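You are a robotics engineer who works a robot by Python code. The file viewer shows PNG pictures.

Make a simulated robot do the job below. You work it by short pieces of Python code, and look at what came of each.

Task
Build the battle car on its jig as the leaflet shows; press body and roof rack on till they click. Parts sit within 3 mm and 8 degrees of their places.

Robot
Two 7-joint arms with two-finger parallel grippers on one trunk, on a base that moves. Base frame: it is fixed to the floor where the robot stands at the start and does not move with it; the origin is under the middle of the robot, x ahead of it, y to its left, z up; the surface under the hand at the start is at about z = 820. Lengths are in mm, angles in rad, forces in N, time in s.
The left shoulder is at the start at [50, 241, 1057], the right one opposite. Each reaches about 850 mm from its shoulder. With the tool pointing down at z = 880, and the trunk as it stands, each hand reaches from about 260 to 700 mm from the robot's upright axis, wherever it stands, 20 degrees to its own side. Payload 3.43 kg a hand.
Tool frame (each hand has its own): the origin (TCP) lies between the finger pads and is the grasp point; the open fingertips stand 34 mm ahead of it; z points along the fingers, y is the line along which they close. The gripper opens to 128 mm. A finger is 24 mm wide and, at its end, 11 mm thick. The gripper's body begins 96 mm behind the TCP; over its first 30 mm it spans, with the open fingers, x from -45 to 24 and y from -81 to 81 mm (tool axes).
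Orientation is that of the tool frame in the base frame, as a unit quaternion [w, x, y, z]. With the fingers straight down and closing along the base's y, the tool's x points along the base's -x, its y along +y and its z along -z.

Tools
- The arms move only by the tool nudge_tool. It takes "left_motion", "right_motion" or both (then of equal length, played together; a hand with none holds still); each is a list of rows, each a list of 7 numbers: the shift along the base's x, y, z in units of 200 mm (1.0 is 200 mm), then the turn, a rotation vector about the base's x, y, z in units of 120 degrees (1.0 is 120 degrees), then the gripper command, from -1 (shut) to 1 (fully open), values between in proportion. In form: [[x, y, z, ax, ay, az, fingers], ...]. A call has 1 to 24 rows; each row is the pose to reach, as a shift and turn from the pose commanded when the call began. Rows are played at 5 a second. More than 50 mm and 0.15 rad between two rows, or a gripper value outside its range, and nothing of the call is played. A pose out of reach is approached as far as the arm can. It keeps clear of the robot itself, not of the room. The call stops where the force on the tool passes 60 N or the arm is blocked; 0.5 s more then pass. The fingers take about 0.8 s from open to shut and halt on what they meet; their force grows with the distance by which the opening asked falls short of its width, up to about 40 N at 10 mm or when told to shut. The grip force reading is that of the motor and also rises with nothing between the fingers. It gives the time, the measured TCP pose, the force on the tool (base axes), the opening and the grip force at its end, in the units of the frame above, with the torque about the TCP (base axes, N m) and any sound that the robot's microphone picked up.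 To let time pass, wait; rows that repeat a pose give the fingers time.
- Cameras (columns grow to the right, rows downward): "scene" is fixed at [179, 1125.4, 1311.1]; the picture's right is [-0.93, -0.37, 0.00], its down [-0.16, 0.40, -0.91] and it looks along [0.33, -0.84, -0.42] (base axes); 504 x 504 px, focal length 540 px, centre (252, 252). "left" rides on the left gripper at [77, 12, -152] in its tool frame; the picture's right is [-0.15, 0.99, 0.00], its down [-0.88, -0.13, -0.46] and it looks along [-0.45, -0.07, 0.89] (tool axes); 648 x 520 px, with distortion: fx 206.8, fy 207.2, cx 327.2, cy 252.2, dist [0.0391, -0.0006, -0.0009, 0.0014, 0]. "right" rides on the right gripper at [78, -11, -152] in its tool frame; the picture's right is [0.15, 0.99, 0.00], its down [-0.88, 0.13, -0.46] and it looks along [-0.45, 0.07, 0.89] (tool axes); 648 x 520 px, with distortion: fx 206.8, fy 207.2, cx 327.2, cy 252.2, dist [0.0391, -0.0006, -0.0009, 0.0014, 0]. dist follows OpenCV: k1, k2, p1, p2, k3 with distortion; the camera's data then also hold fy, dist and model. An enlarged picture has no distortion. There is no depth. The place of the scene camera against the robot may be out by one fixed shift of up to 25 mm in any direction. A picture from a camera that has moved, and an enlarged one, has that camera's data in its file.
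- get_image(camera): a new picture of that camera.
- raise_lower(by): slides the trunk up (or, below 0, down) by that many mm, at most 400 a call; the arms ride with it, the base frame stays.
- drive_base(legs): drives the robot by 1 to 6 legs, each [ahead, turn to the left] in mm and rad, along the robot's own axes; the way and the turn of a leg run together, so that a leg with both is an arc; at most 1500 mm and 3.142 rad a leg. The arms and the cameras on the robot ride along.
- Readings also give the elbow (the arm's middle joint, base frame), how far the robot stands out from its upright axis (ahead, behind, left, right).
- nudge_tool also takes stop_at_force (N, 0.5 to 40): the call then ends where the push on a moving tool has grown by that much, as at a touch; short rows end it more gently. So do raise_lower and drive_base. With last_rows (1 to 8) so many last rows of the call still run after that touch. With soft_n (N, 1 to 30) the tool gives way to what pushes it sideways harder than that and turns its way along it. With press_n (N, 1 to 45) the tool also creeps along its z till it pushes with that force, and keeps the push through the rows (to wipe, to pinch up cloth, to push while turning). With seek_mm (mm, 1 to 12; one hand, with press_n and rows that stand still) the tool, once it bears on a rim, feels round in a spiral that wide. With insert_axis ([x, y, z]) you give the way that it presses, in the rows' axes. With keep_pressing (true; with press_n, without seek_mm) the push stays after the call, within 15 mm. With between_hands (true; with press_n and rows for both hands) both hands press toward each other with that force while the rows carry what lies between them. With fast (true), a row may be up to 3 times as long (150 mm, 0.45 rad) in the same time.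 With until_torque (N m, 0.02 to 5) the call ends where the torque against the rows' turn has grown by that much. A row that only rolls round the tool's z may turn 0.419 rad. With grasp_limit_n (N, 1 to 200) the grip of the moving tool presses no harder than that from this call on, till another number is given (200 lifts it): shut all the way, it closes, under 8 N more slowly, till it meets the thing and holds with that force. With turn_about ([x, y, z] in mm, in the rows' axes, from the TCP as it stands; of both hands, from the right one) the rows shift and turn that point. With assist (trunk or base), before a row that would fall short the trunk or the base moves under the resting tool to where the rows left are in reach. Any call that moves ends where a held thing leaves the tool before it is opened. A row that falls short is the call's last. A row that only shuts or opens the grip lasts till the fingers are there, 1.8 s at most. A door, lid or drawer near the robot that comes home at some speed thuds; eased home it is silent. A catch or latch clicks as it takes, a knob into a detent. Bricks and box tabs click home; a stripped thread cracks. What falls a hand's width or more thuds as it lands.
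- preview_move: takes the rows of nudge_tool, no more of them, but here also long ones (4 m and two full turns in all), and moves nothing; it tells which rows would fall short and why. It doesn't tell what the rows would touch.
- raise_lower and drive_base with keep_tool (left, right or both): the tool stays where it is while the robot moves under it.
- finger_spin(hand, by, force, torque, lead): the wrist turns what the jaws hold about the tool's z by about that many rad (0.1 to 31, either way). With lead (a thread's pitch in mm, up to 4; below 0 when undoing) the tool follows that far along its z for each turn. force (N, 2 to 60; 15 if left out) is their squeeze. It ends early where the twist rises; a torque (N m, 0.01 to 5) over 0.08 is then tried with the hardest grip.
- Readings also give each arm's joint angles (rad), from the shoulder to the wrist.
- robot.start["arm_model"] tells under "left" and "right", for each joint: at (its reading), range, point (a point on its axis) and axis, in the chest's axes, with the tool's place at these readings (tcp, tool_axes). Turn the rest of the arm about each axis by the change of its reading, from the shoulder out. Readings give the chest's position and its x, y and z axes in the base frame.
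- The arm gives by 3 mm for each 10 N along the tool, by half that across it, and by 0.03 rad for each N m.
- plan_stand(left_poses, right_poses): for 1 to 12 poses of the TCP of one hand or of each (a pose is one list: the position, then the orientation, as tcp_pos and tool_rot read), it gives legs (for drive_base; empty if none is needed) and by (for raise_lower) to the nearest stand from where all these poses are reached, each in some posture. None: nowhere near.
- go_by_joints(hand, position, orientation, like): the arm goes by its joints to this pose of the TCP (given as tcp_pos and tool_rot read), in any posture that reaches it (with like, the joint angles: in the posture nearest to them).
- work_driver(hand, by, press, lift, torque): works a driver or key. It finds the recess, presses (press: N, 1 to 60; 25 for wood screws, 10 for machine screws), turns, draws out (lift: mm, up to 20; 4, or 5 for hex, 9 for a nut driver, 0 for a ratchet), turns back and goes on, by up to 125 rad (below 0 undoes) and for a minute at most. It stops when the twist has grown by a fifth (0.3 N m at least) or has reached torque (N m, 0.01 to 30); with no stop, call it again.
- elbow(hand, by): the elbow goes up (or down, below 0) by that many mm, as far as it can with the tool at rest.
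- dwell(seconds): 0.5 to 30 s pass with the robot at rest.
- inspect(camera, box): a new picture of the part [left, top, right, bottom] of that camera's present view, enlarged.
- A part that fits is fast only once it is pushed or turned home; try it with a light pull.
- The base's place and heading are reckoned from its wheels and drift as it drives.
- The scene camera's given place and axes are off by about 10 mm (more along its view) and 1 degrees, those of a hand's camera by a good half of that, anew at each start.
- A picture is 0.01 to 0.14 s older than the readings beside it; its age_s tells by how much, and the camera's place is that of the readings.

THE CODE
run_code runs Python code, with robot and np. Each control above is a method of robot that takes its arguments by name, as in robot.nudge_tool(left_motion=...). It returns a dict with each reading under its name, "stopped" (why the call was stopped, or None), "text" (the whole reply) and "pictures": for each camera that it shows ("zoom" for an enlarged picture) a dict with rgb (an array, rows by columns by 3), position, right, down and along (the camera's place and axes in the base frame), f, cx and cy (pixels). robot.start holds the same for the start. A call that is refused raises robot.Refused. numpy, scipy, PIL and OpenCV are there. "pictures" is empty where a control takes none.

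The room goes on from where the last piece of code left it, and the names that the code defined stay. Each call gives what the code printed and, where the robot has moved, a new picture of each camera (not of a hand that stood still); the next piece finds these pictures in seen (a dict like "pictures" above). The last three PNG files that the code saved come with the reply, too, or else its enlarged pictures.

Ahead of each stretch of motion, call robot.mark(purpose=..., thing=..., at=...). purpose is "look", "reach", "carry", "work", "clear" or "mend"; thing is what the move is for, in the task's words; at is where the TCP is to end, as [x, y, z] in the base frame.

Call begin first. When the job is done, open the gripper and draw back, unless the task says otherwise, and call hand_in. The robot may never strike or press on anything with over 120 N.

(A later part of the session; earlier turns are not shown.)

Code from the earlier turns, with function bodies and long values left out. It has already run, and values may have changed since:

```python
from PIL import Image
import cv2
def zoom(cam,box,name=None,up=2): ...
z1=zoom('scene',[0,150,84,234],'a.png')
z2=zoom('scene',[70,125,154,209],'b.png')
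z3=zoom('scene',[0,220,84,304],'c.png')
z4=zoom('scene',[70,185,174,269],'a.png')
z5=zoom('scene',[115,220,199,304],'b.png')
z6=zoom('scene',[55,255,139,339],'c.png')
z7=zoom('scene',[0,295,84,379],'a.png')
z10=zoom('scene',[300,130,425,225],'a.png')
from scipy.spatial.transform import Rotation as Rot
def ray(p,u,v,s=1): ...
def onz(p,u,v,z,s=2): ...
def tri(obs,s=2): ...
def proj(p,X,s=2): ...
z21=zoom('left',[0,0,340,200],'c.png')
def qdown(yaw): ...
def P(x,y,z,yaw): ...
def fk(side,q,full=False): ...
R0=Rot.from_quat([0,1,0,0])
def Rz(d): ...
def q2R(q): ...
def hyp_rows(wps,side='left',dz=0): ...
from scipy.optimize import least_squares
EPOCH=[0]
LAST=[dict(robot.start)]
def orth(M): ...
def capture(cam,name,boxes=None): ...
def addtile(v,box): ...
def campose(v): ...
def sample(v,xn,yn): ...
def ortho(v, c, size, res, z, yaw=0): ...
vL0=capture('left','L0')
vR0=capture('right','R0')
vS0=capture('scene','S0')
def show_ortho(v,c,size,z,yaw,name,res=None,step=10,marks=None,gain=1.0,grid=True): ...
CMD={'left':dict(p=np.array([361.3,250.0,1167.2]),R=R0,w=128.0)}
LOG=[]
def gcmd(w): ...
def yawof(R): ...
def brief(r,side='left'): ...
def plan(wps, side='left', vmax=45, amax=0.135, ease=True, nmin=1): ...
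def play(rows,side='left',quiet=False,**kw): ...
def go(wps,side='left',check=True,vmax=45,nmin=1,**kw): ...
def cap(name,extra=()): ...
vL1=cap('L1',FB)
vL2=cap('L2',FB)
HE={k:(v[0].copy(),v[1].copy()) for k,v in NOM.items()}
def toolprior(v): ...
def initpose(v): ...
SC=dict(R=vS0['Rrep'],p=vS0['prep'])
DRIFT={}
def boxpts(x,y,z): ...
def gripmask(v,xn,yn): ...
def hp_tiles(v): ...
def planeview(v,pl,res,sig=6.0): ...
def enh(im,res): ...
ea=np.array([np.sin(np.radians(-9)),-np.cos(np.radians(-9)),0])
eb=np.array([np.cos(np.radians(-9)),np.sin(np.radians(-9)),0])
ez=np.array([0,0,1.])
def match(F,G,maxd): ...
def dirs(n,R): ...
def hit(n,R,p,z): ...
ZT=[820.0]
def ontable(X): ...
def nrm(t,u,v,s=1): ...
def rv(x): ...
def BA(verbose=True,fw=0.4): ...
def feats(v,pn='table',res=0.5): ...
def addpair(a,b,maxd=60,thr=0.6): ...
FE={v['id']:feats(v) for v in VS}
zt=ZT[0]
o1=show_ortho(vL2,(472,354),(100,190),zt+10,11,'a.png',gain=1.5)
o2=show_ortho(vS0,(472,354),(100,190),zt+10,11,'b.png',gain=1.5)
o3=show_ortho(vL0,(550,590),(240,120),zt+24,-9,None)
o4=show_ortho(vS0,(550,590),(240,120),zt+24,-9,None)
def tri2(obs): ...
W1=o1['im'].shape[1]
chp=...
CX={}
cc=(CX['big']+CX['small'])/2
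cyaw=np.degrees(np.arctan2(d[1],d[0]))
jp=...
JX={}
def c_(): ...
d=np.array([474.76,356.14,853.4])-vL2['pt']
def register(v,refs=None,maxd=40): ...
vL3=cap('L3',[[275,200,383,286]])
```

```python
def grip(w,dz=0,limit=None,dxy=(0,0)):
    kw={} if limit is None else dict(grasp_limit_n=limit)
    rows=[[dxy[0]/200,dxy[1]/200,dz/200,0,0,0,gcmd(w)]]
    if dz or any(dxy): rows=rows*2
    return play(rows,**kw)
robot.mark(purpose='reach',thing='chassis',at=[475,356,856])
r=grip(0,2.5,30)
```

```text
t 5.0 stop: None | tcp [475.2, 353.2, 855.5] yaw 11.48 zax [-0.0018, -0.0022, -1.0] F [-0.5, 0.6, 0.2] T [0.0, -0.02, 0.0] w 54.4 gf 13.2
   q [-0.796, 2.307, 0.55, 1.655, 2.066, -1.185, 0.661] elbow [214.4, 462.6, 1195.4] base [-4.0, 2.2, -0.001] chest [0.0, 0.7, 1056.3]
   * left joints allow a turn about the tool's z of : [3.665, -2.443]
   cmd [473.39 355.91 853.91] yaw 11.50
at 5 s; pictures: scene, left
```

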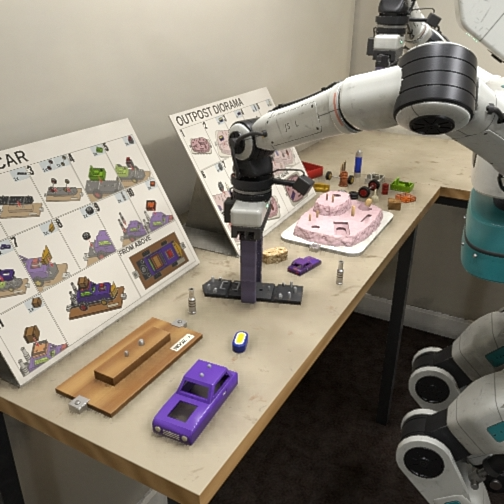

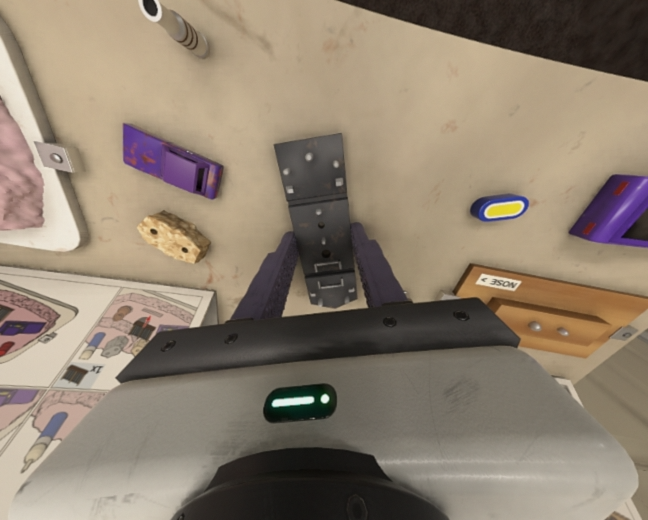

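```python
robot.mark(purpose='carry',thing='chassis',at=[557.8,600,878])
p=c_()
r=go([(p+[0,0,75],0,0),((400,400,1010),-100,0)])
vL4=cap('L4',[[275,200,383,286],[262,125,370,211]])
vL4['held']=[boxpts((-93,93),(-32,32),(10,40))]
print(register(vL4,[vL0,vL1,vL2,vS0,vR0],10)); BA()
Image.fromarray(vL4['tiles'][-2]['rgb']).resize((1296,1040),Image.LANCZOS).save('a.png')
```

```text
t 8.7 stop: None | tcp [402.3, 400.0, 1010.8] yaw -88.22 zax [-0.0014, 0.0014, -1.0] F [0.5, -1.2, -0.7] T [0.02, -0.05, -0.03] w 54.0 gf 27.9
   q [-0.475, 2.019, 0.789, 1.717, 2.011, -1.759, -1.08] elbow [132.4, 512.5, 1179.7] base [-4.0, 2.2, -0.001] chest [0.9, -0.2, 1057.2]
   * left joints allow a turn about the tool's z of : [1.92, -4.363]
   cmd [ 400.  400. 1010.] yaw -88.50
[74, 72, 24, 69, 0]
left HE [ 1.7   1.14 -5.02  3.59  3.48 -5.57] sd [0.68 0.82 2.17 0.38 0.29 0.84]
right HE [-5.91  3.3  10.95 -1.66  3.4  -5.76]
scene [ -1.35   7.76 -13.79   9.59  -1.86 -25.42] sd [0.24 0.22 2.2  1.75 1.39 1.01]
zt 819.318272402615 0.9015610421494948 pad [0.31 0.33]
L0 [-0.17 -1.64  0.61  0.59  0.19  0.02]
R0 [ 0.03  0.09 -0.14  0.01  0.03  0.05]
L1 [-0.29  0.64 -0.21 -0.02 -0.56 -0.33]
L2 [ 0.18  1.58 -0.08 -0.27 -0.29  0.36]
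L3 [-0.39 -0.81  0.16 -0.2   0.27 -0.2 ]
L4 [ 0.27 -0.27 -0.61 -0.11  0.37  0.12]
fing [-0.04  0.16 -0.02  0.19  0.06 -0.15  0.13  0.06  0.32 -0.05  0.04 -0.15 -0.12  0.14]
{('L0', 'L1'): (150, 0.15), ('L0', 'L2'): (77, 0.16), ('L0', 'R0'): (59, 0.26), ('L0', 'S0'): (131, 0.17), ('L1', 'L2'): (103, 0.15), ('L1', 'R0'): (49, 0.19), ('L1', 'S0'): (150, 0.16), ('L2', 'R0'): (29, 0.15), ('L2', 'S0'): (36, 0.14), ('R0', 'S0'): (50, 0.15), ('L1', 'L3'): (65, 0.15), ('L2', 'L3'): (69, 0.16), ('S0', 'L3'): (47, 0.19), ('L0', 'L4'): (74, 0.17), ('L1', 'L4'): (72, 0.15), ('L2', 'L4'): (24, 0.18), ('S0', 'L4'): (69, 0.21)}
at 9 s; pictures: scene, left, a.png
```

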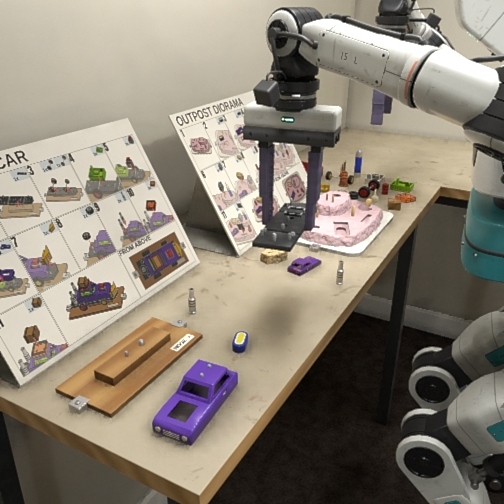

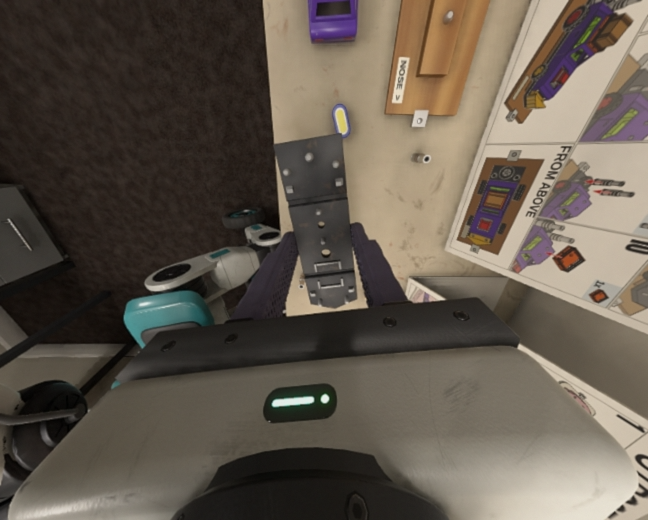

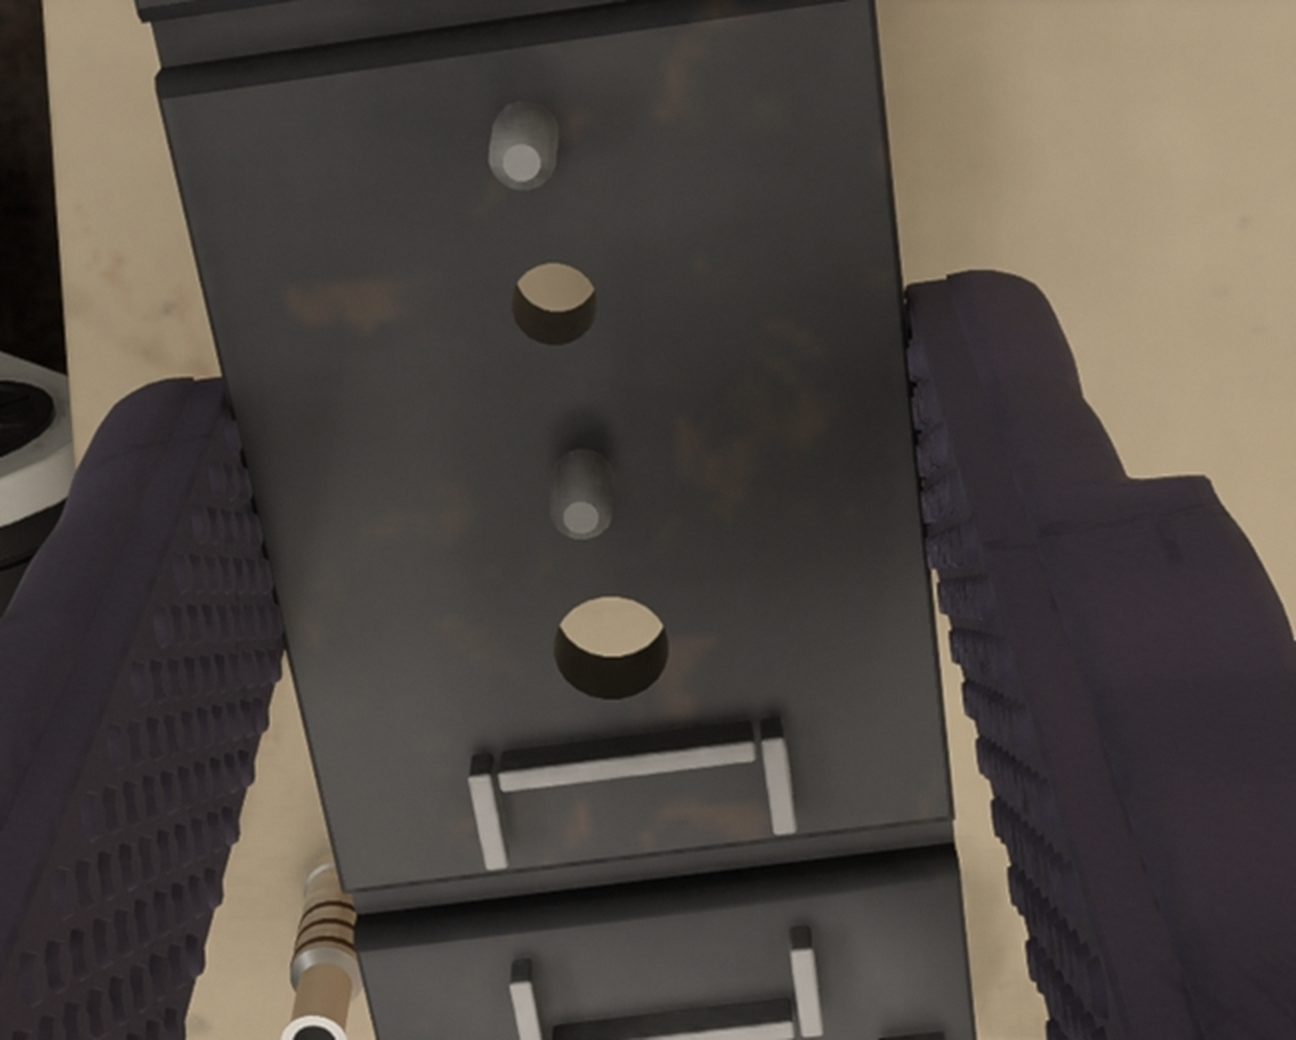

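```python
zz=zoom('left',[0,150,300,440],'a.png')
for nm,(u,v,z) in dict(cab=(65,262,0),cab2=(20,185,600),wheel=(243,210,90)).items():
    print(nm,onz(seen['left'],u,v,z,1))
for z in (600,700,800): print('hip',z,onz(seen['left'],125,315,z,1),onz(seen['left'],190,291,z,1), 'from start',onz(z21,968,20,z))
```

```text
cab [-1272.62     5.72     0.  ]
cab2 [-358.01  464.05  600.  ]
wheel [-65.28 229.13  90.  ]
hip 600 [-353.9    29.41  600.  ] [-95.86 100.39 600.  ] from start [-47.02 148.03 600.  ]
hip 700 [-218.49  109.07  700.  ] [ -6.28 167.45 700.  ] from start [ -1.19 163.88 700.  ]
hip 800 [-83.08 188.74 800.  ] [ 83.31 234.51 800.  ] from start [ 44.65 179.73 800.  ]
at 9 s; pictures: a.png
```

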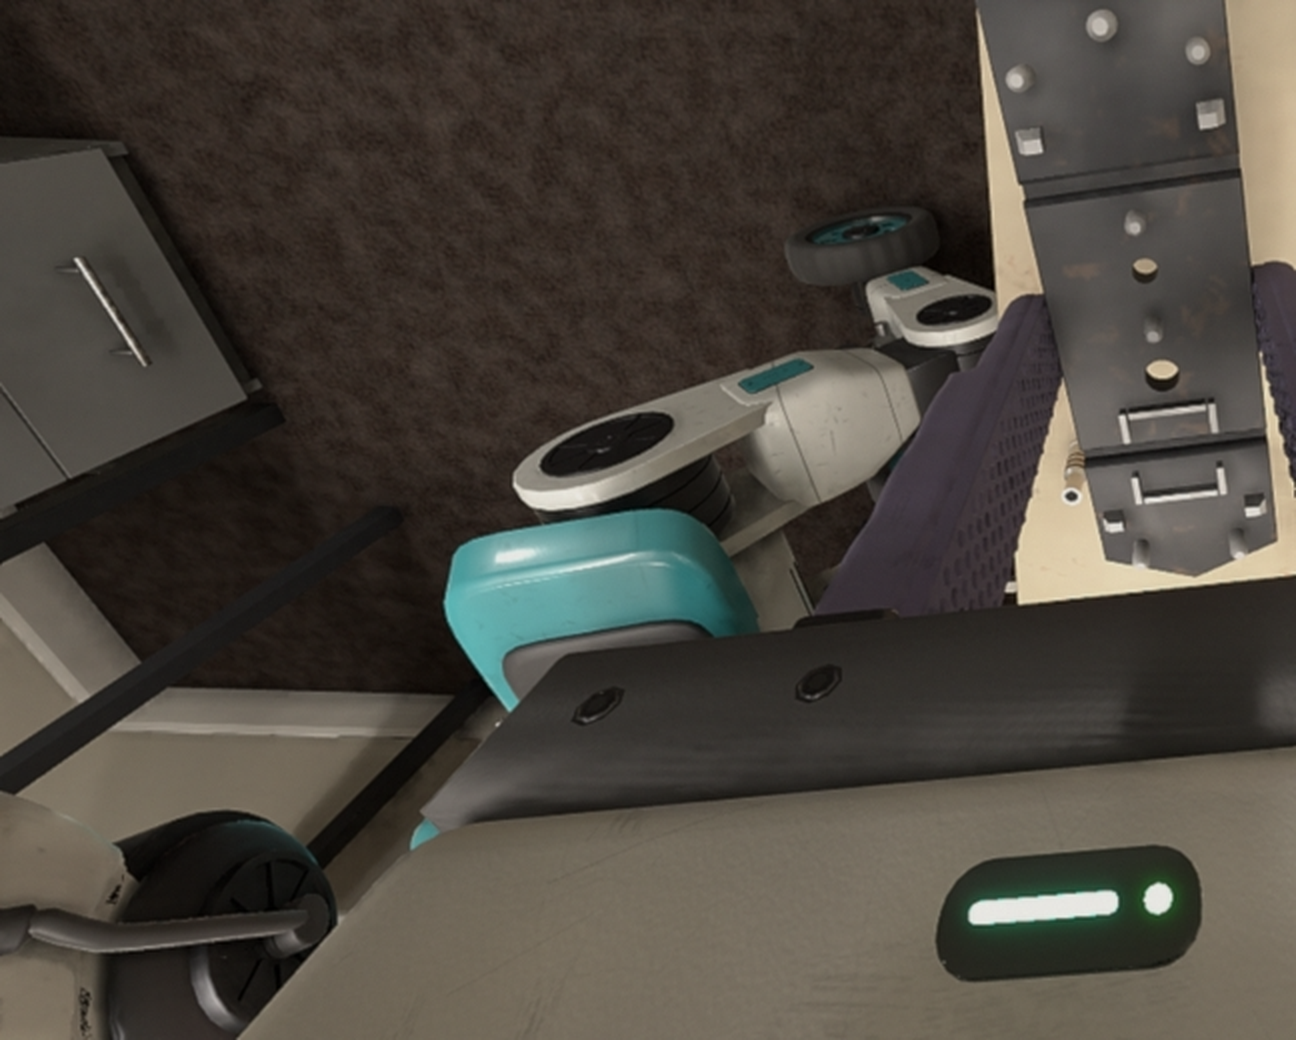

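```python
def drive(legs,**kw):
    b0=LAST[0]['robot x, y, heading']; r=robot.drive_base(legs=[[float(a),float(b)] for a,b in legs],**kw); LAST[0]=r; b1=r['robot x, y, heading']
    c=CMD['left']; Rd=Rot.from_euler('z',b1[2]-b0[2]); c['p']=Rd.apply(c['p']-[b0[0],b0[1],0])+[b1[0],b1[1],0]; c['R']=Rd*c['R']
    DRIFT[EPOCH[0]+1]=DRIFT[EPOCH[0]]; EPOCH[0]+=1
    LOG.append((legs,kw,{k:v for k,v in r.items() if k!='pictures'})); brief(r); print('   cmd by odometry',c['p'],yawof(c['R']))
    c['p']=np.array(r['left_tcp_pos']); return r
robot.mark(purpose='carry',thing='chassis',at=[557.8,600,878])
r=drive([[0,1.23],[167,0],[0,-1.23-np.radians(20)]])
print(r['text'])
```

```text
t 17.2 stop: None | tcp [570.0, 384.0, 1011.5] yaw -109.12 zax [0.0012, -0.0016, -1.0] F [-0.4, 0.1, -0.7] T [-0.04, 0.03, -0.04] w 54.0 gf 28.0
   q [-0.471, 2.016, 0.787, 1.723, 2.009, -1.758, -1.08] elbow [361.1, 587.6, 1182.3] base [54.7, 150.1, -0.373] chest [54.5, 152.9, 1056.7]
   cmd by odometry [ 575.66  373.85 1010.  ] -109.81402997886661
clock: 17.2
left_tcp_pos: [570.0, 384.0, 1011.5]
left_tool_rot: [0.001, 0.815, 0.58, 0.0]
left_ft_force: [-0.4, 0.1, -0.7]
left_ft_torque: [-0.04, 0.03, -0.04]
left_gripper_width: 54.0
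left_gripper_force: 28.0
left_joint angles: [-0.471, 2.016, 0.787, 1.723, 2.009, -1.758, -1.08]
left_elbow: [361.1, 587.6, 1182.3]
right_tcp_pos: [331.9, -96.8, 1075.7]
right_tool_rot: [0.0, 0.181, 0.983, 0.001]
right_ft_force: [-0.6, -0.9, -0.5]
right_ft_torque: [-0.01, 0.0, 0.0]
right_gripper_width: 127.7
right_gripper_force: 0.0
right_joint angles: [1.995, 0.581, -1.218, 1.819, -1.035, 2.009, -1.716]
right_elbow: [189.0, -322.5, 1174.5]
trunk travel left (down, up): [-229.0, 172.0]
robot x, y, heading: [54.7, 150.1, -0.373]
stands out: [465.0, 280.0, 584.0, 462.0]
chest position: [54.5, 152.9, 1056.7]
chest axes: [[0.9343, -0.3564, 0.0], [0.3564, 0.9343, -0.0002], [0.0, 0.0002, 1.0]]
at 17 s; pictures: scene, right, left
```

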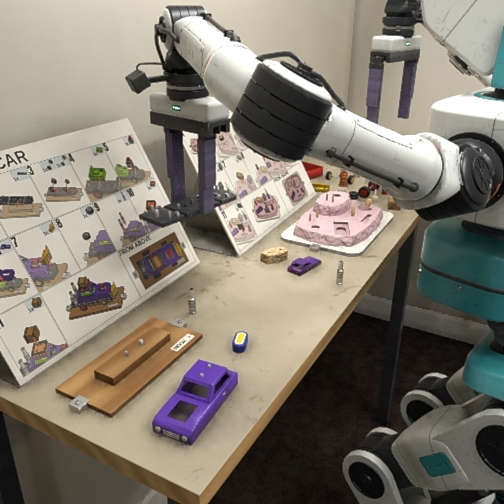

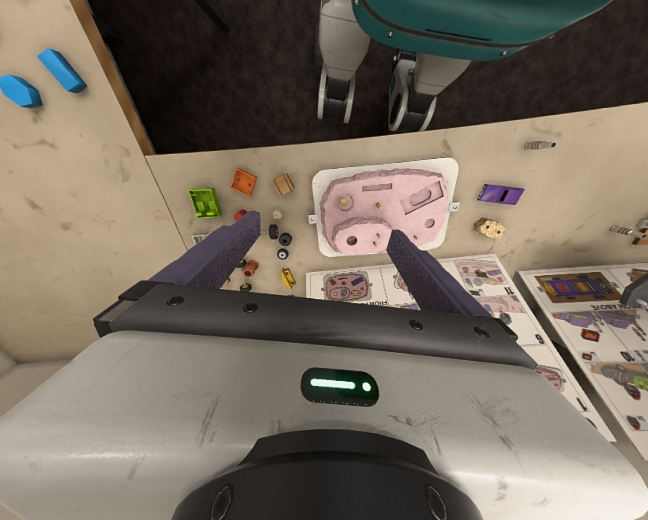

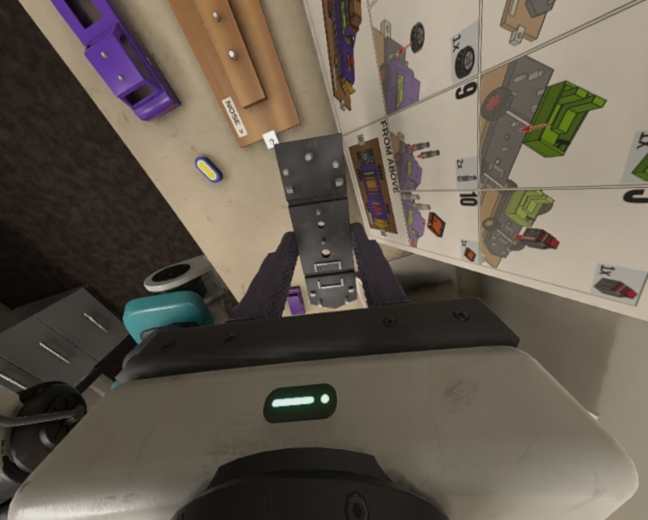

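```python
import inspect as _i
def drive(legs,**kw):
    L=LAST[0]; r=robot.drive_base(legs=[[float(a),float(b)] for a,b in legs],**kw); LAST[0]=r
    h=lambda q:np.arctan2(q['chest axes'][0][1],q['chest axes'][0][0])
    c=CMD['left']; Rd=Rot.from_euler('z',h(r)-h(L)); b0=np.array(L['chest position'])*[1,1,0]; b1=np.array(r['chest position'])*[1,1,0]
    c['p']=Rd.apply(c['p']-b0)+b1; c['R']=Rd*c['R']
    DRIFT[EPOCH[0]+1]=DRIFT[EPOCH[0]]; EPOCH[0]+=1
    LOG.append((legs,kw,{k:v for k,v in r.items() if k!='pictures'})); brief(r); print('   cmd by odometry',c['p'],yawof(c['R']),'heading',np.degrees(h(r)))
    return r
Rd=Rot.from_euler('z',np.arctan2(-0.3564,0.9343)); CMD['left']['p']=Rd.apply(np.array([400,400,1010.])-[0.3,0.3,0])+[54.5,152.9,0]; CMD['left']['R']=Rd*Rz(-88.5)*R0
print(CMD['left']['p'],yawof(CMD['left']['R']))
# keep hand-picked points as camera rays, so that they survive a new solve
for k,(a,b) in jp.items():
    if b: JX[k],e=tri2([(o3,*a),(o4,b[0],b[1]-600)]); print(k,JX[k],round(e,2))
MAP=[vL0,vL1,vL2,vL4,vR0,vS0]
def locate(v,maxd=40,verbose=True,refs=None):
    initpose(v); Rp,pp=toolprior(v); Rh,th=HE[v['cam']]; zt=ZT[0]
    G=FE[v['id']]=feats(v); XX=[];NN=[]
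    G['pt']=hit(G['n'],v['R'],v['p'],zt)[:,:2]
    for a in (refs or MAP):
        F=FE[a['id']]; X=hit(F['n'],a['R'],a['p'],zt); F['pt']=X[:,:2]; m=np.array(match(F,G,maxd))
        if len(m): k=ontable(X[m[:,0]]); XX.append(X[m[k,0]]); NN.append(G['n'][m[k,1]])
    X=np.vstack(XX);N=np.vstack(NN).astype(float)
    A,inl=cv2.estimateAffinePartial2D(hit(N,v['R'],v['p'],zt)[:,:2].astype(np.float32),X[:,:2].astype(np.float32),ransacReprojThreshold=1.5,maxIters=5000)
    inl=inl[:,0]>0;X=X[inl];N=N[inl]; R1,p1=v['Rt'],v['pt']
    def pose(x): return rv(np.array([0,0,x[2]])/1000)@rv(np.array([x[0],x[1],0])/1000)@R1,p1+x[3:]
    def res(x,rob=True,raw=False):
        Rt,pt=pose(x); d=(hit(N,Rt@Rh,pt+Rt@th,zt)-X)[:,:2]
        if raw: return d
        e=d/0.3; q=(e**2).sum(1,keepdims=True)+1e-9
        if rob: e=e*np.sqrt(np.log1p(q/2)*2/q)
        return np.r_[e.ravel()*0.5,x[0]/1.3,x[1]/1.3,x[5]/0.45]
    s=least_squares(res,np.zeros(6),args=(False,)); s=least_squares(res,s.x); Rt,pt=pose(s.x)
    v['Rt'],v['pt']=Rt,pt; v['R']=Rt@Rh; v['p']=pt+Rt@th; v['reg']=True
    dy=np.radians((yawof(Rot.from_matrix(Rt))-yawof(Rot.from_matrix(Rp))+180)%360-180); Rd=rv([0,0,dy]); td=(pt-Rd@pp)*[1,1,0]
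    if v['cam']=='left': DRIFT[v['epoch']]=(Rd,td)
    sd=np.sqrt(np.diag(np.linalg.inv(s.jac.T@s.jac)))
    if verbose: print(v['name'],'n',len(X),'med %.2f'%np.median(np.linalg.norm(res(s.x,raw=True),axis=1)),'corr',s.x,'sd',sd,'\n   TOOL',pt,'yaw %.2f'%yawof(Rot.from_matrix(Rt)),'zax',Rt[:,2].round(4).tolist(),'drift yaw %.2f'%np.degrees(dy),'world-odo',pt-pp)
    return v
HELD=[boxpts((-93,93),(-32,32),(10,40))]
def look(name,extra=(),maxd=40):
    v=cap(name,extra); v['held']=list(HELD); return locate(v,maxd)
vL5=look('L5',[[275,200,383,286],[262,125,370,211],[275,240,383,326]])
vR1=locate(capture('right','R1'))
oa=show_ortho(vL5,(550,590),(240,120),JX['bFL'][2],-9,'a.png',marks=[(JX[k],(255,0,0)) for k in JX])
# chassis in the hand
def toolview(v):
    Rh,th=HE[v['cam']]; F=R0.as_matrix(); return dict(v,R=F@Rh,p=F@th)   # frame: x ahead (away from camera), y left, z up, origin TCP
ob=show_ortho(toolview(vL5),(0,0),(100,190),-28,0,'b.png',gain=1.5)
```

```text
[ 570.41  383.89 1010.  ] -109.37995512510042
bFL [582.74 656.6  840.98] 0.2
bNL [549.73 661.6  841.06] 0.11
bNR [531.5  541.94 840.96] 0.04
bFR [564.37 536.96 841.05] 0.14
big [554.76 583.65 848.8 ] 0.06
small [559.48 614.2  848.59] 0.03
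pNR [495.31 509.51 826.93] 0.16
lab1 [522.97 561.43 827.51] 0.04
lab2 [503.37 519.85 827.58] 0.07
L5 n 224 med 0.20 corr [-0.09 -2.27 -5.34 -1.04 -1.02 -1.02] sd [0.99 1.04 0.75 0.26 0.32 0.26] 
   TOOL [ 568.72  383.3  1010.84] yaw -109.50 zax [0.0034, -0.0023, -1.0] drift yaw -0.31 world-odo [-1.04 -1.02 -1.02]
R1 n 618 med 0.18 corr [ 0.15 -0.71  0.45 -0.92 -0.3  -0.11] sd [0.25 0.36 0.13 0.12 0.12 0.06] 
   TOOL [ 327.62  -96.48 1075.32] yaw -21.12 zax [0.0018, 0.0016, -1.0] drift yaw -0.28 world-odo [-4.53 -0.05 -0.11]
at 17 s; pictures: a.png, b.png
```

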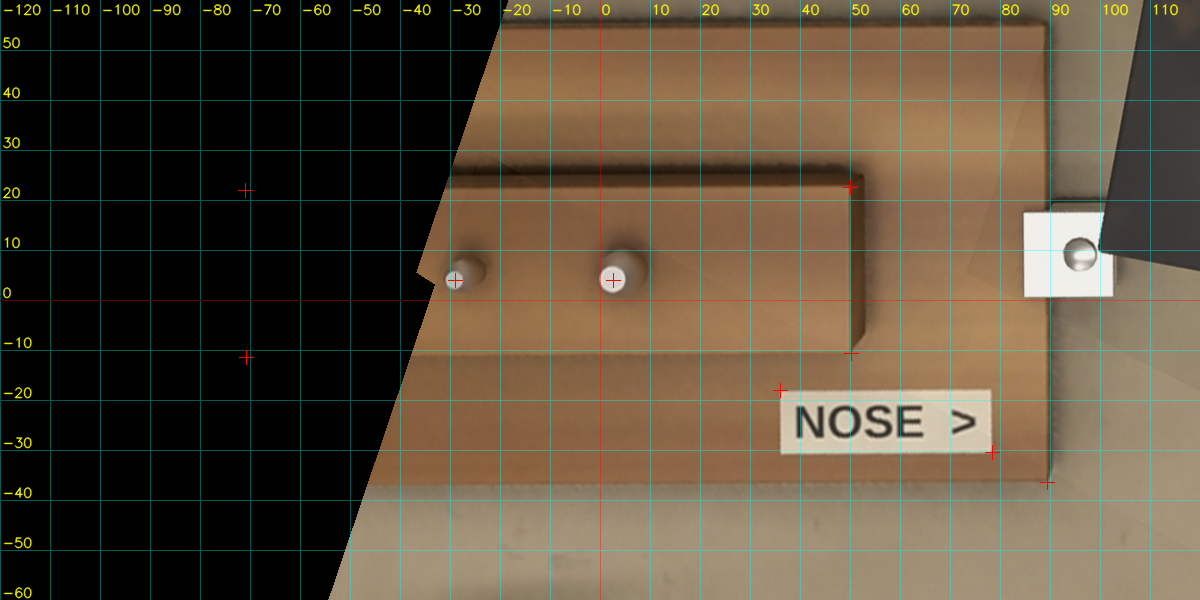

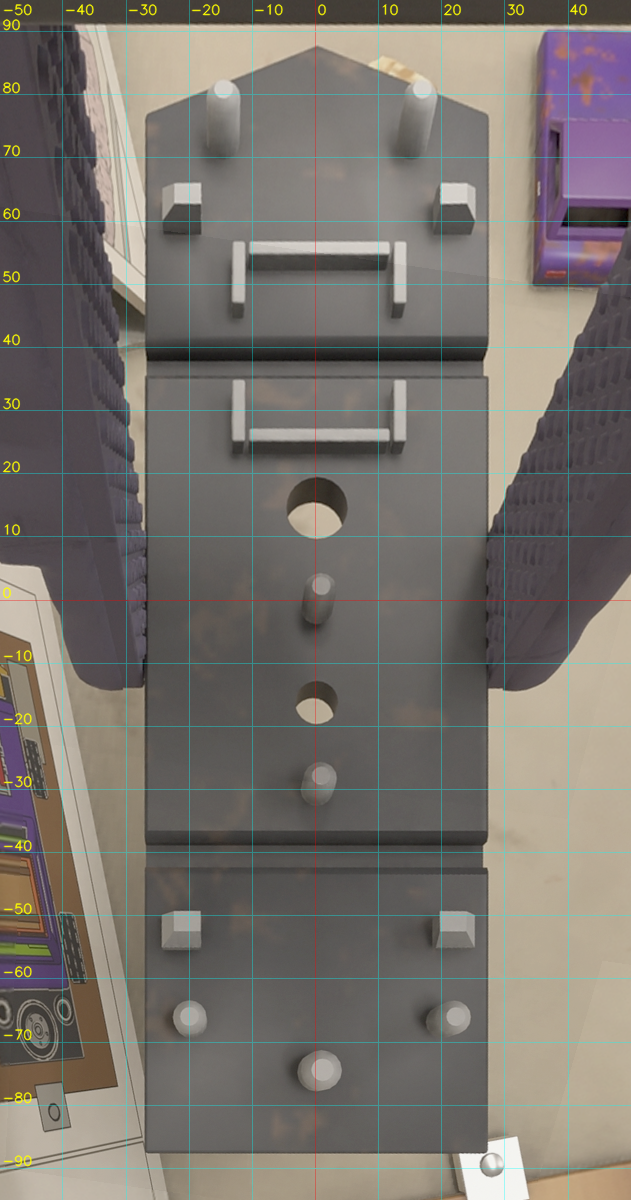

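```python
JC=(JX['big']+JX['small'])/2; JYAW=-98.7; ZB=841.0; ZC=ZB+8.0
def car(x,y,z=0): return np.array([JC[0],JC[1],ZC])+Rz(JYAW).apply([x,y,z])
def incar(X): return Rz(-JYAW).apply(np.array(X)-[JC[0],JC[1],ZC])
def w2o(X):
    Rd,td=DRIFT[EPOCH[0]]; return Rd.T@(np.array(X,float)-td)
def dyaw(): return np.degrees(Rot.from_matrix(DRIFT[EPOCH[0]][0]).as_rotvec()[2])
def wrap(a): return (a+180)%360-180
def goto(wps,**kw):
    # wps: (world pos, world yaw, opening); yaw steps between waypoints are taken the short way
    y=yawof(CMD['left']['R'])+dyaw(); acc=0; out=[]
    for X,yw,w in wps:
        if yw is None: yw=y
        acc+=wrap(yw-y); y=yw; out.append((w2o(X),acc,w))
    return go(out,**kw)
def nudge(d,dy=0,w=None,**kw):
    Rd,td=DRIFT[EPOCH[0]]; kw.setdefault('check',False)
    return go([(c_()+Rd.T@np.array(d,float),dy,CMD['left']['w'] if w is None else w)],**kw)
def tyaw(v): return yawof(Rot.from_matrix(v['Rt']))
def sview(X,half=42,name=None):
    R,p=SC['R'],SC['p']; C=(np.array(X)-p)@R; u=540.5*C[0]/C[2]+252;w=540.5*C[1]/C[2]+252
    u=np.clip(u,half,504-half);w=np.clip(w,half,504-half)
    v=capture('scene','S',boxes=[[int(u-half),int(w-half),int(u+half),int(w+half)]]); initpose(v)
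    if name: Image.fromarray(v['tiles'][0]['rgb']).resize((1008,1008),Image.LANCZOS).save(name)
    return v
T=car(0.85,0.2,28.2); print(T)
robot.mark(purpose='carry',thing='chassis',at=[float(a) for a in T])
r=goto([(T+[0,0,70],JYAW,0),(T+[0,0,14],JYAW,0)])
v=look('L6',[[275,200,383,286]],8); print('in car',incar(v['pt']),tyaw(v)-JYAW)
show_ortho(v,JC,(140,240),ZB,JYAW,'a.png',marks=[(JX[k],(255,0,0)) for k in JX]); sview(T-[0,0,30],60,'b.png');
```

```text
[557.19 598.05 877.2 ]
t 20.7 stop: None | tcp [557.8, 600.1, 893.7] yaw -98.51 zax [-0.0002, -0.0028, -1.0] F [-0.5, -0.4, -0.1] T [-0.01, 0.0, -0.01] w 54.0 gf 28.0
   q [0.487, 1.937, -0.604, 1.627, 1.89, -1.468, -1.506] elbow [261.7, 647.7, 1152.5] base [54.7, 150.1, -0.373] chest [54.6, 152.8, 1056.5]
   * left joints allow a turn about the tool's z of : [1.396, -5.061]
   cmd [557.09 599.01 891.2 ] yaw -98.39
L6 n 50 med 0.15 corr [ 0.    0.05 -8.71  0.31 -1.34  0.01] sd [ 1.3   1.29 21.93  1.16  3.88  0.45] 
   TOOL [557.93 598.14 894.08] yaw -99.25 zax [0.0, -0.0018, -1.0] drift yaw -0.81 world-odo [ 0.43 -2.3   0.01]
in car [ 0.65  0.91 45.08] -0.5458934397971831
at 21 s; pictures: scene, left, a.png, b.png
```

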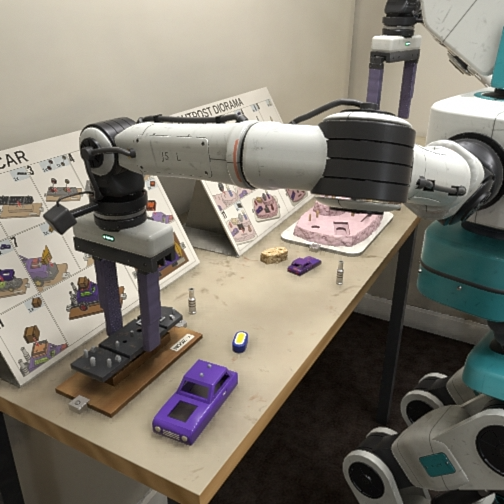

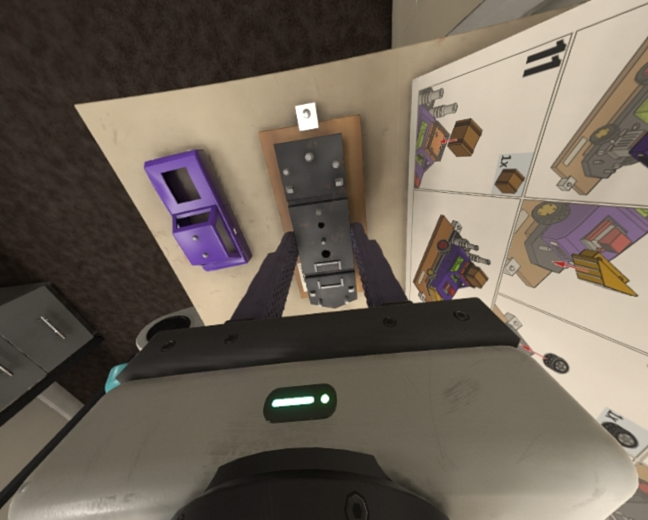

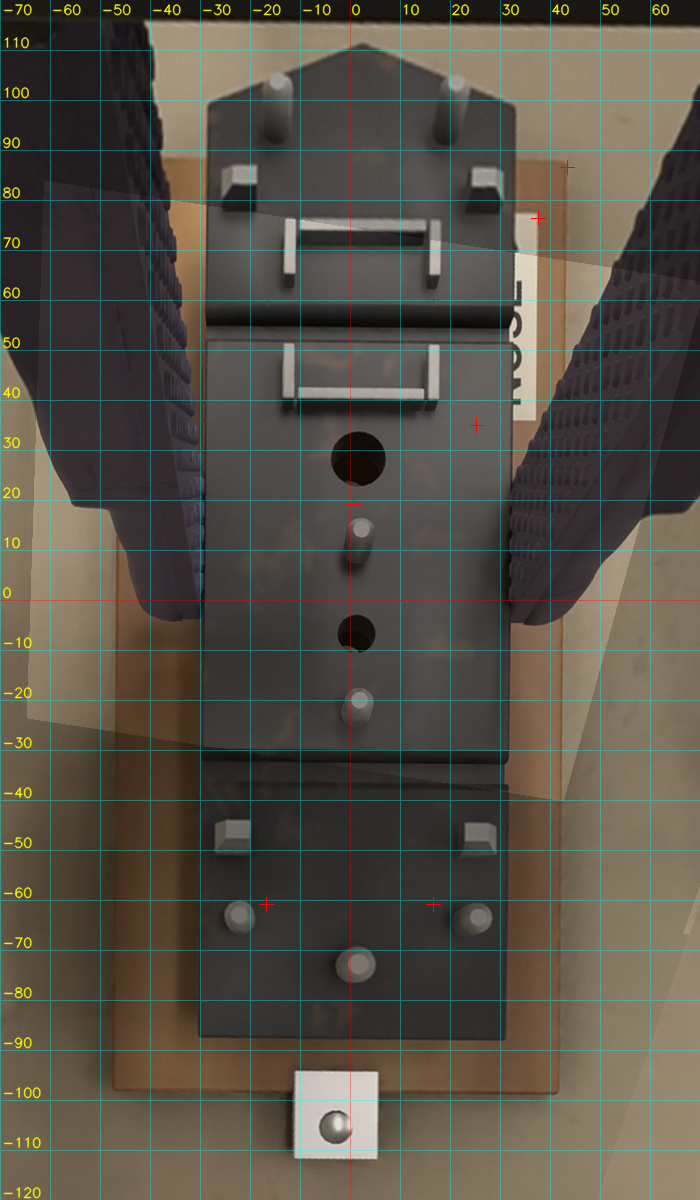

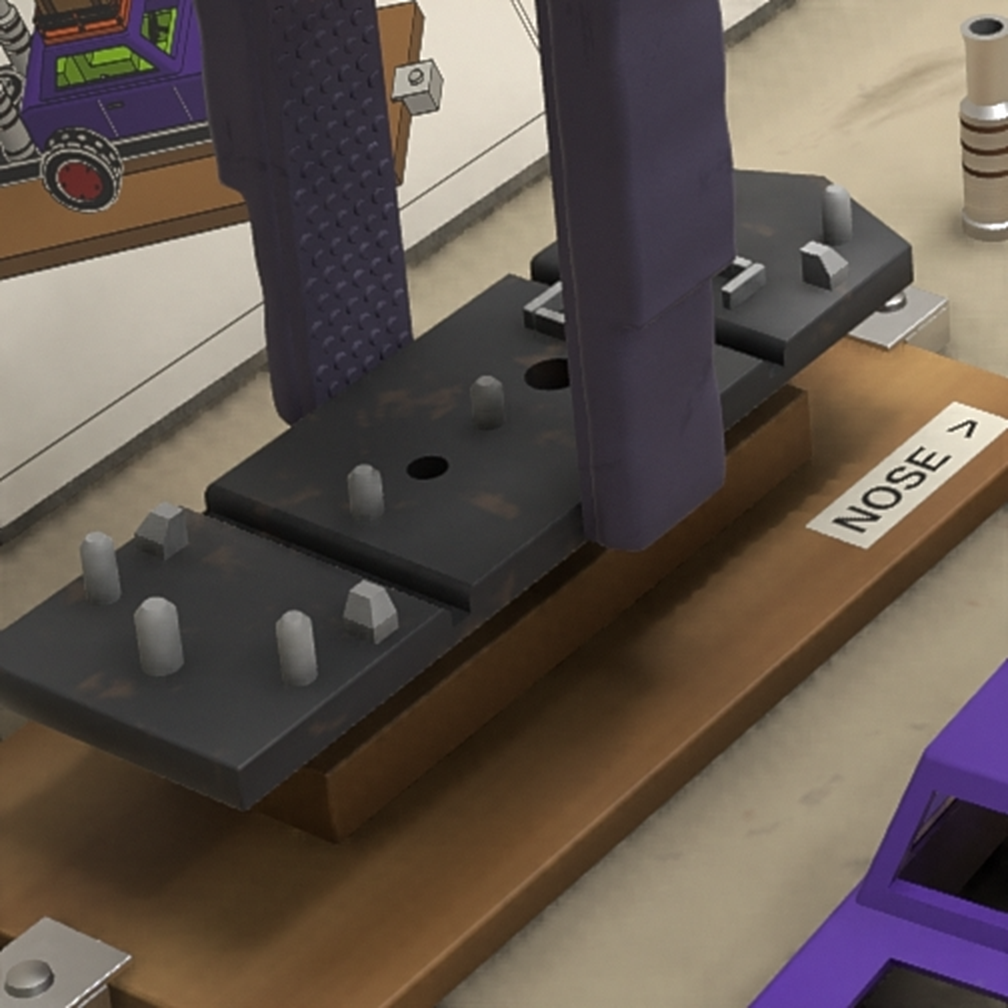

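```python
def pfeats(v,pl,res=0.4):
    im,m,xn,yn=planeview(v,pl,res); e=enh(im,res); m=cv2.erode(m.astype(np.uint8),np.ones((15,15),np.uint8))
    kp,de=cv2.SIFT_create(2500,contrastThreshold=0.04).detectAndCompute(e,m)
    if len(kp)<5: return None
    pt=np.array([k.pt for k in kp],np.float32)-0.25
    n=np.stack([cv2.remap(a,pt[:,:1].copy(),pt[:,1:].copy(),cv2.INTER_LINEAR)[:,0] for a in (xn,yn)],1)
    return dict(pt=pt*res,de=de,n=n,e=e,sz=np.array([k.size for k in kp])*res,an=np.array([k.angle for k in kp]))
def tripairs(a,na,b,nb):
    d1=dirs(na,a['R']);d2=dirs(nb,b['R']); w=b['p']-a['p']; c=(d1*d2).sum(1); s=(d1@w-c*(d2@w))/(1-c*c); t=(c*(d1@w)-d2@w)/(1-c*c)
    X1=a['p']+d1*s[:,None];X2=b['p']+d2*t[:,None]; return (X1+X2)/2,np.linalg.norm(X1-X2,axis=1)
def hitp(n,R,p,pl):
    nn=np.cross(pl[1],pl[2]); d=dirs(n,R); return p+d*(((pl[0]-p)@nn)/(d@nn))[:,None]
vS0['tiles']+=[z1,z2,z3,z4,z5,z6,z7,z10]
sl=np.radians(55); up=eb*np.cos(sl)+ez*np.sin(sl)
LP=(np.array([450,180,822.])-340*ea+141*eb+130*up,ea,up,(400,240))
for it in range(3):
    F=pfeats(vS0,LP); XX=[]
    for b in (vL4,vL5):
        G=pfeats(b,LP); m=np.array(match(F,G,80 if it==0 else 6)); X,e=tripairs(vS0,F['n'][m[:,0]],b,G['n'][m[:,1]]); k=e<1.0
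        print(b['name'],len(m),k.sum(),np.median(e),np.median((X[k]-LP[0])@np.cross(LP[1],LP[2]))); XX.append(X[k])
    X=np.vstack(XX); k=np.ones(len(X),bool)
    for _ in range(5):
        c=X[k].mean(0); n=np.linalg.svd(X[k]-c,full_matrices=False)[2][2]; d=(X-c)@n; k=np.abs(d)<max(0.3,2.5*np.median(np.abs(d)))
    n*=np.sign(n[2]); a=np.cross(ez,n); a/=np.linalg.norm(a); a*=np.sign(a@ea); b=np.cross(n,a)
    LP=(LP[0]-n*((LP[0]-c)@n),a,b,LP[3]); print(n,np.degrees(np.arccos(n[2])),np.median(np.abs(d)),a)
F=pfeats(vS0,LP); LMAP=[(F,hitp(F['n'],vS0['R'],vS0['p'],LP))]
Image.fromarray(F['e']).save('a.png')
```

```text
L4 712 687 0.07869781102818948 13.250980080028555
L5 860 812 0.16646917503477973 15.977490605301496
[-0.86  0.12  0.5 ] 59.94890880125603 0.12326154389310076 [-0.14 -0.99  0.  ]
L4 725 725 0.06534776207807536 0.12431195145505633
L5 900 894 0.137794881726643 -0.09234425051905851
[-0.86  0.12  0.5 ] 59.94974596946439 0.11981179562655672 [-0.14 -0.99  0.  ]
L4 728 726 0.06640545675037204 0.13065954116636766
L5 899 890 0.1389640685332003 -0.08730368194499413
[-0.86  0.12  0.5 ] 59.94758863079543 0.12216184086588741 [-0.14 -0.99  0.  ]
at 21 s; pictures: a.png
```

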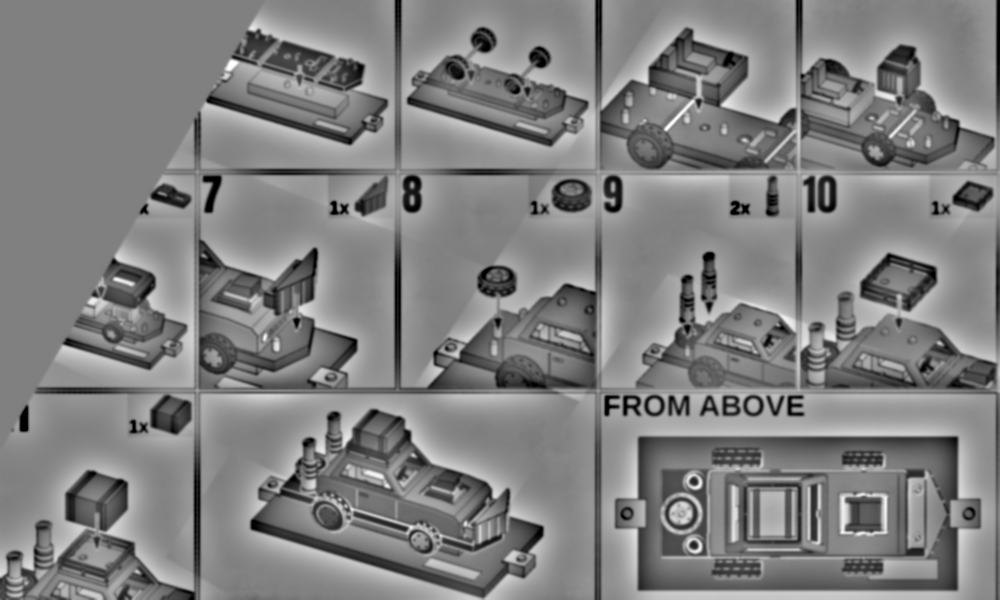

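```python
def locate(v,maxd=40,verbose=True,refs=None):
    initpose(v); Rp,pp=toolprior(v); Rh,th=HE[v['cam']]; zt=ZT[0]; XX=[];NN=[];WW=[]; nt=nl=0
    G=FE[v['id']]=feats(v)
    if G is not None and len(G['n'])>5:
        G['pt']=hit(G['n'],v['R'],v['p'],zt)[:,:2]; A_=[];B_=[]
        for a in (refs or MAP):
            F=FE[a['id']]; X=hit(F['n'],a['R'],a['p'],zt); F['pt']=X[:,:2]; m=np.array(match(F,G,maxd))
            if len(m): k=ontable(X[m[:,0]]); A_.append(X[m[k,0]]); B_.append(G['n'][m[k,1]])
        if A_ and sum(map(len,A_))>10:
            X=np.vstack(A_);N=np.vstack(B_).astype(float)
            A,inl=cv2.estimateAffinePartial2D(hit(N,v['R'],v['p'],zt)[:,:2].astype(np.float32),X[:,:2].astype(np.float32),ransacReprojThreshold=1.5,maxIters=5000)
            inl=inl[:,0]>0; nt=inl.sum()
            if nt>10: XX.append(X[inl]);NN.append(N[inl]);WW.append(np.full(nt,1.0))
    if v['pt'][1]>250:
        G=pfeats(v,LP)
        if G is not None:
            for F,X in LMAP:
                m=np.array(match(F,G,maxd*1.5))
                if len(m)>20:
                    H,inl=cv2.findHomography(F['pt'][m[:,0]],G['pt'][m[:,1]],cv2.RANSAC,0.6); inl=inl[:,0]>0; nl=inl.sum()
                    if nl>15: XX.append(X[m[inl,0]]);NN.append(G['n'][m[inl,1]].astype(float));WW.append(np.full(nl,min(1,np.sqrt(120/nl))))
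    X=np.vstack(XX);N=np.vstack(NN);Wt=np.concatenate(WW); R1,p1=v['Rt'],v['pt']
    def pose(x): return rv(np.array([0,0,x[2]])/1000)@rv(np.array([x[0],x[1],0])/1000)@R1,p1+x[3:]
    def res(x,rob=True,raw=False):
        Rt,pt=pose(x); d=np.cross(dirs(N,Rt@Rh),X-pt-Rt@th)
        if raw: return d
        e=d/0.25; q=(e**2).sum(1,keepdims=True)+1e-9
        if rob: e=e*np.sqrt(np.log1p(q/2)*2/q)
        return np.r_[(e*Wt[:,None]).ravel()*0.5,x[0]/1.3,x[1]/1.3,x[5]/0.45,x[2]/(maxd*0.4)]
    s=least_squares(res,np.zeros(6),args=(False,)); s=least_squares(res,s.x); Rt,pt=pose(s.x)
    v['Rt'],v['pt']=Rt,pt; v['R']=Rt@Rh; v['p']=pt+Rt@th; v['reg']=True
    dy=np.radians(wrap(yawof(Rot.from_matrix(Rt))-yawof(Rot.from_matrix(Rp)))); Rd=rv([0,0,dy]); td=(pt-Rd@pp)*[1,1,0]
    if v['cam']=='left': DRIFT[v['epoch']]=(Rd,td)
    sd=np.sqrt(np.diag(np.linalg.inv(s.jac.T@s.jac)))
    if verbose: print(v['name'],'n',nt,nl,'med %.2f'%np.median(np.linalg.norm(res(s.x,raw=True),axis=1)),'corr',s.x,'sd',sd,'\n   TOOL',pt,'yaw %.2f'%yawof(Rot.from_matrix(Rt)),'zax',Rt[:,2].round(4).tolist(),'drift yaw %.2f'%np.degrees(dy),'world-odo',pt-pp)
    return v
locate(vL5); vL6=locate(v,10); print('in car',incar(v['pt']),tyaw(v)-JYAW)
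o=show_ortho(v,JC,(140,240),827.1,JYAW,'a.png',marks=[(JX[k],(255,0,0)) for k in JX]);
```

```text
L5 n 217 862 med 0.12 corr [ 0.02 -2.12  8.57  1.5   1.38 -1.16] sd [0.55 0.53 0.24 0.11 0.1  0.11] 
   TOOL [ 568.64  383.25 1010.69] yaw -109.50 zax [0.0032, -0.0021, -1.0] drift yaw -0.31 world-odo [-1.12 -1.07 -1.16]
L6 n 59 368 med 0.08 corr [ 0.5  -0.96  0.73 -0.6   0.04 -0.26] sd [0.91 0.66 0.44 0.1  0.07 0.08] 
   TOOL [556.96 599.48 893.8 ] yaw -98.71 zax [0.0011, -0.0013, -1.0] drift yaw -0.27 world-odo [-0.54 -0.97 -0.26]
in car [-0.52 -0.24 44.8 ] -0.012760075092785428
at 21 s; pictures: a.png
```

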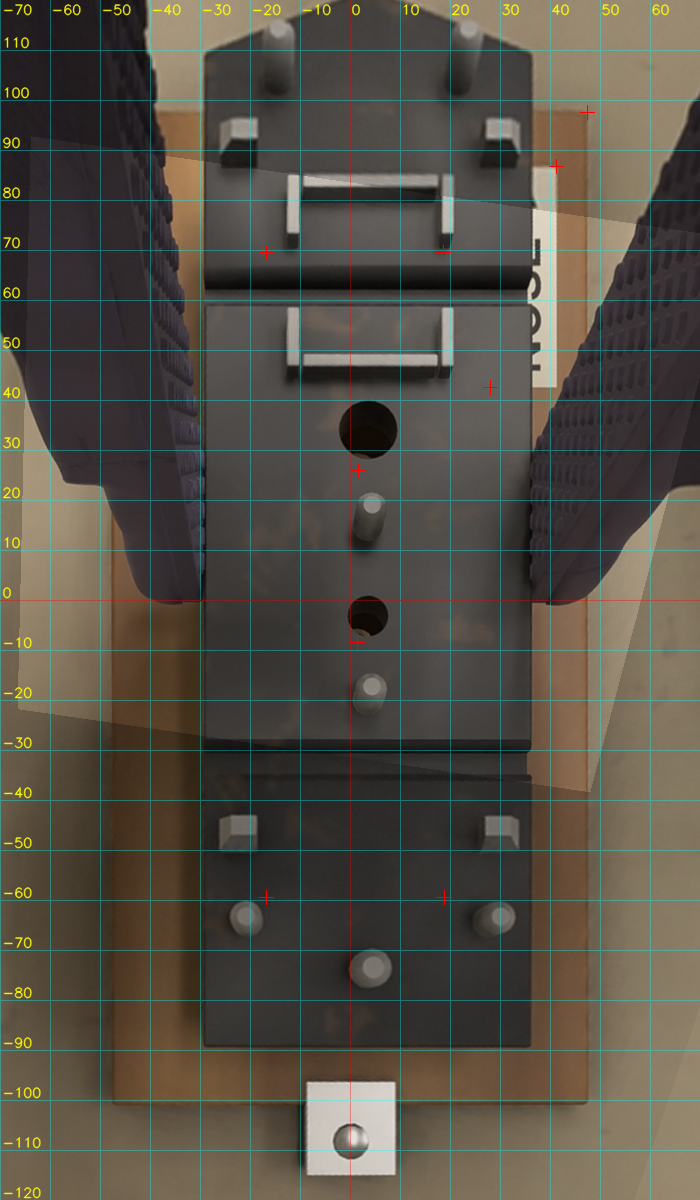

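```python
def cvec(d): return DRIFT[EPOCH[0]][0].T@Rz(JYAW).apply(np.array(d,float))
def nowcar():
    Rd,td=DRIFT[EPOCH[0]]; return incar(Rd@np.array(LAST[0]['left_tcp_pos'])+td)
p=c_()
r=go([(p+cvec([1.3,0.4,-5]),0,0),(p+cvec([1.3,0.4,-17.8]),0,0)],vmax=4,stop_at_force=7,check=False)
v=look('L7',[[275,200,383,286]],8); print('in car',incar(v['pt']),tyaw(v)-JYAW)
Image.fromarray(v['tiles'][-1]['rgb']).resize((1296,1040),Image.LANCZOS).save('a.png'); sview(car(0,0,0),60,'b.png');
```

```text
t 22.5 stop: stopped in row 6 (left hand): the force on the tool changed by as much as was asked; the commanded pose now lies on the row's line, as far along as the tool got | tcp [557.6, 598.1, 877.3] yaw -98.44 zax [0.0048, 0.0067, -1.0] F [1.3, 3.5, -0.9] T [-0.02, -0.02, -0.01] w 54.0 gf 27.8
   q [0.485, 1.929, -0.639, 1.653, 1.869, -1.424, -1.487] elbow [261.7, 644.9, 1149.8] base [54.7, 150.1, -0.373] chest [54.7, 153.0, 1056.4]
   * left joints allow a turn about the tool's z of : [1.396, -5.061]
   * stopped in row 6 (left hand) : the force on the tool changed by as much as was asked; the commanded pose now lies on the row's line, as far along as the tool got
   cmd [557.6 598.1 877.3] yaw -98.44
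L7 n 46 319 med 0.07 corr [ 0.06 -0.26  1.27  0.65 -0.67  0.92] sd [0.91 0.66 0.43 0.09 0.06 0.08] 
   TOOL [556.93 597.61 878.06] yaw -98.63 zax [0.0038, 0.0074, -1.0] drift yaw -0.20 world-odo [ 0.11 -1.64  0.92]
in car [ 1.33  0.01 29.06] 0.06794250966565585
at 22 s; pictures: scene, left, a.png, b.png
```

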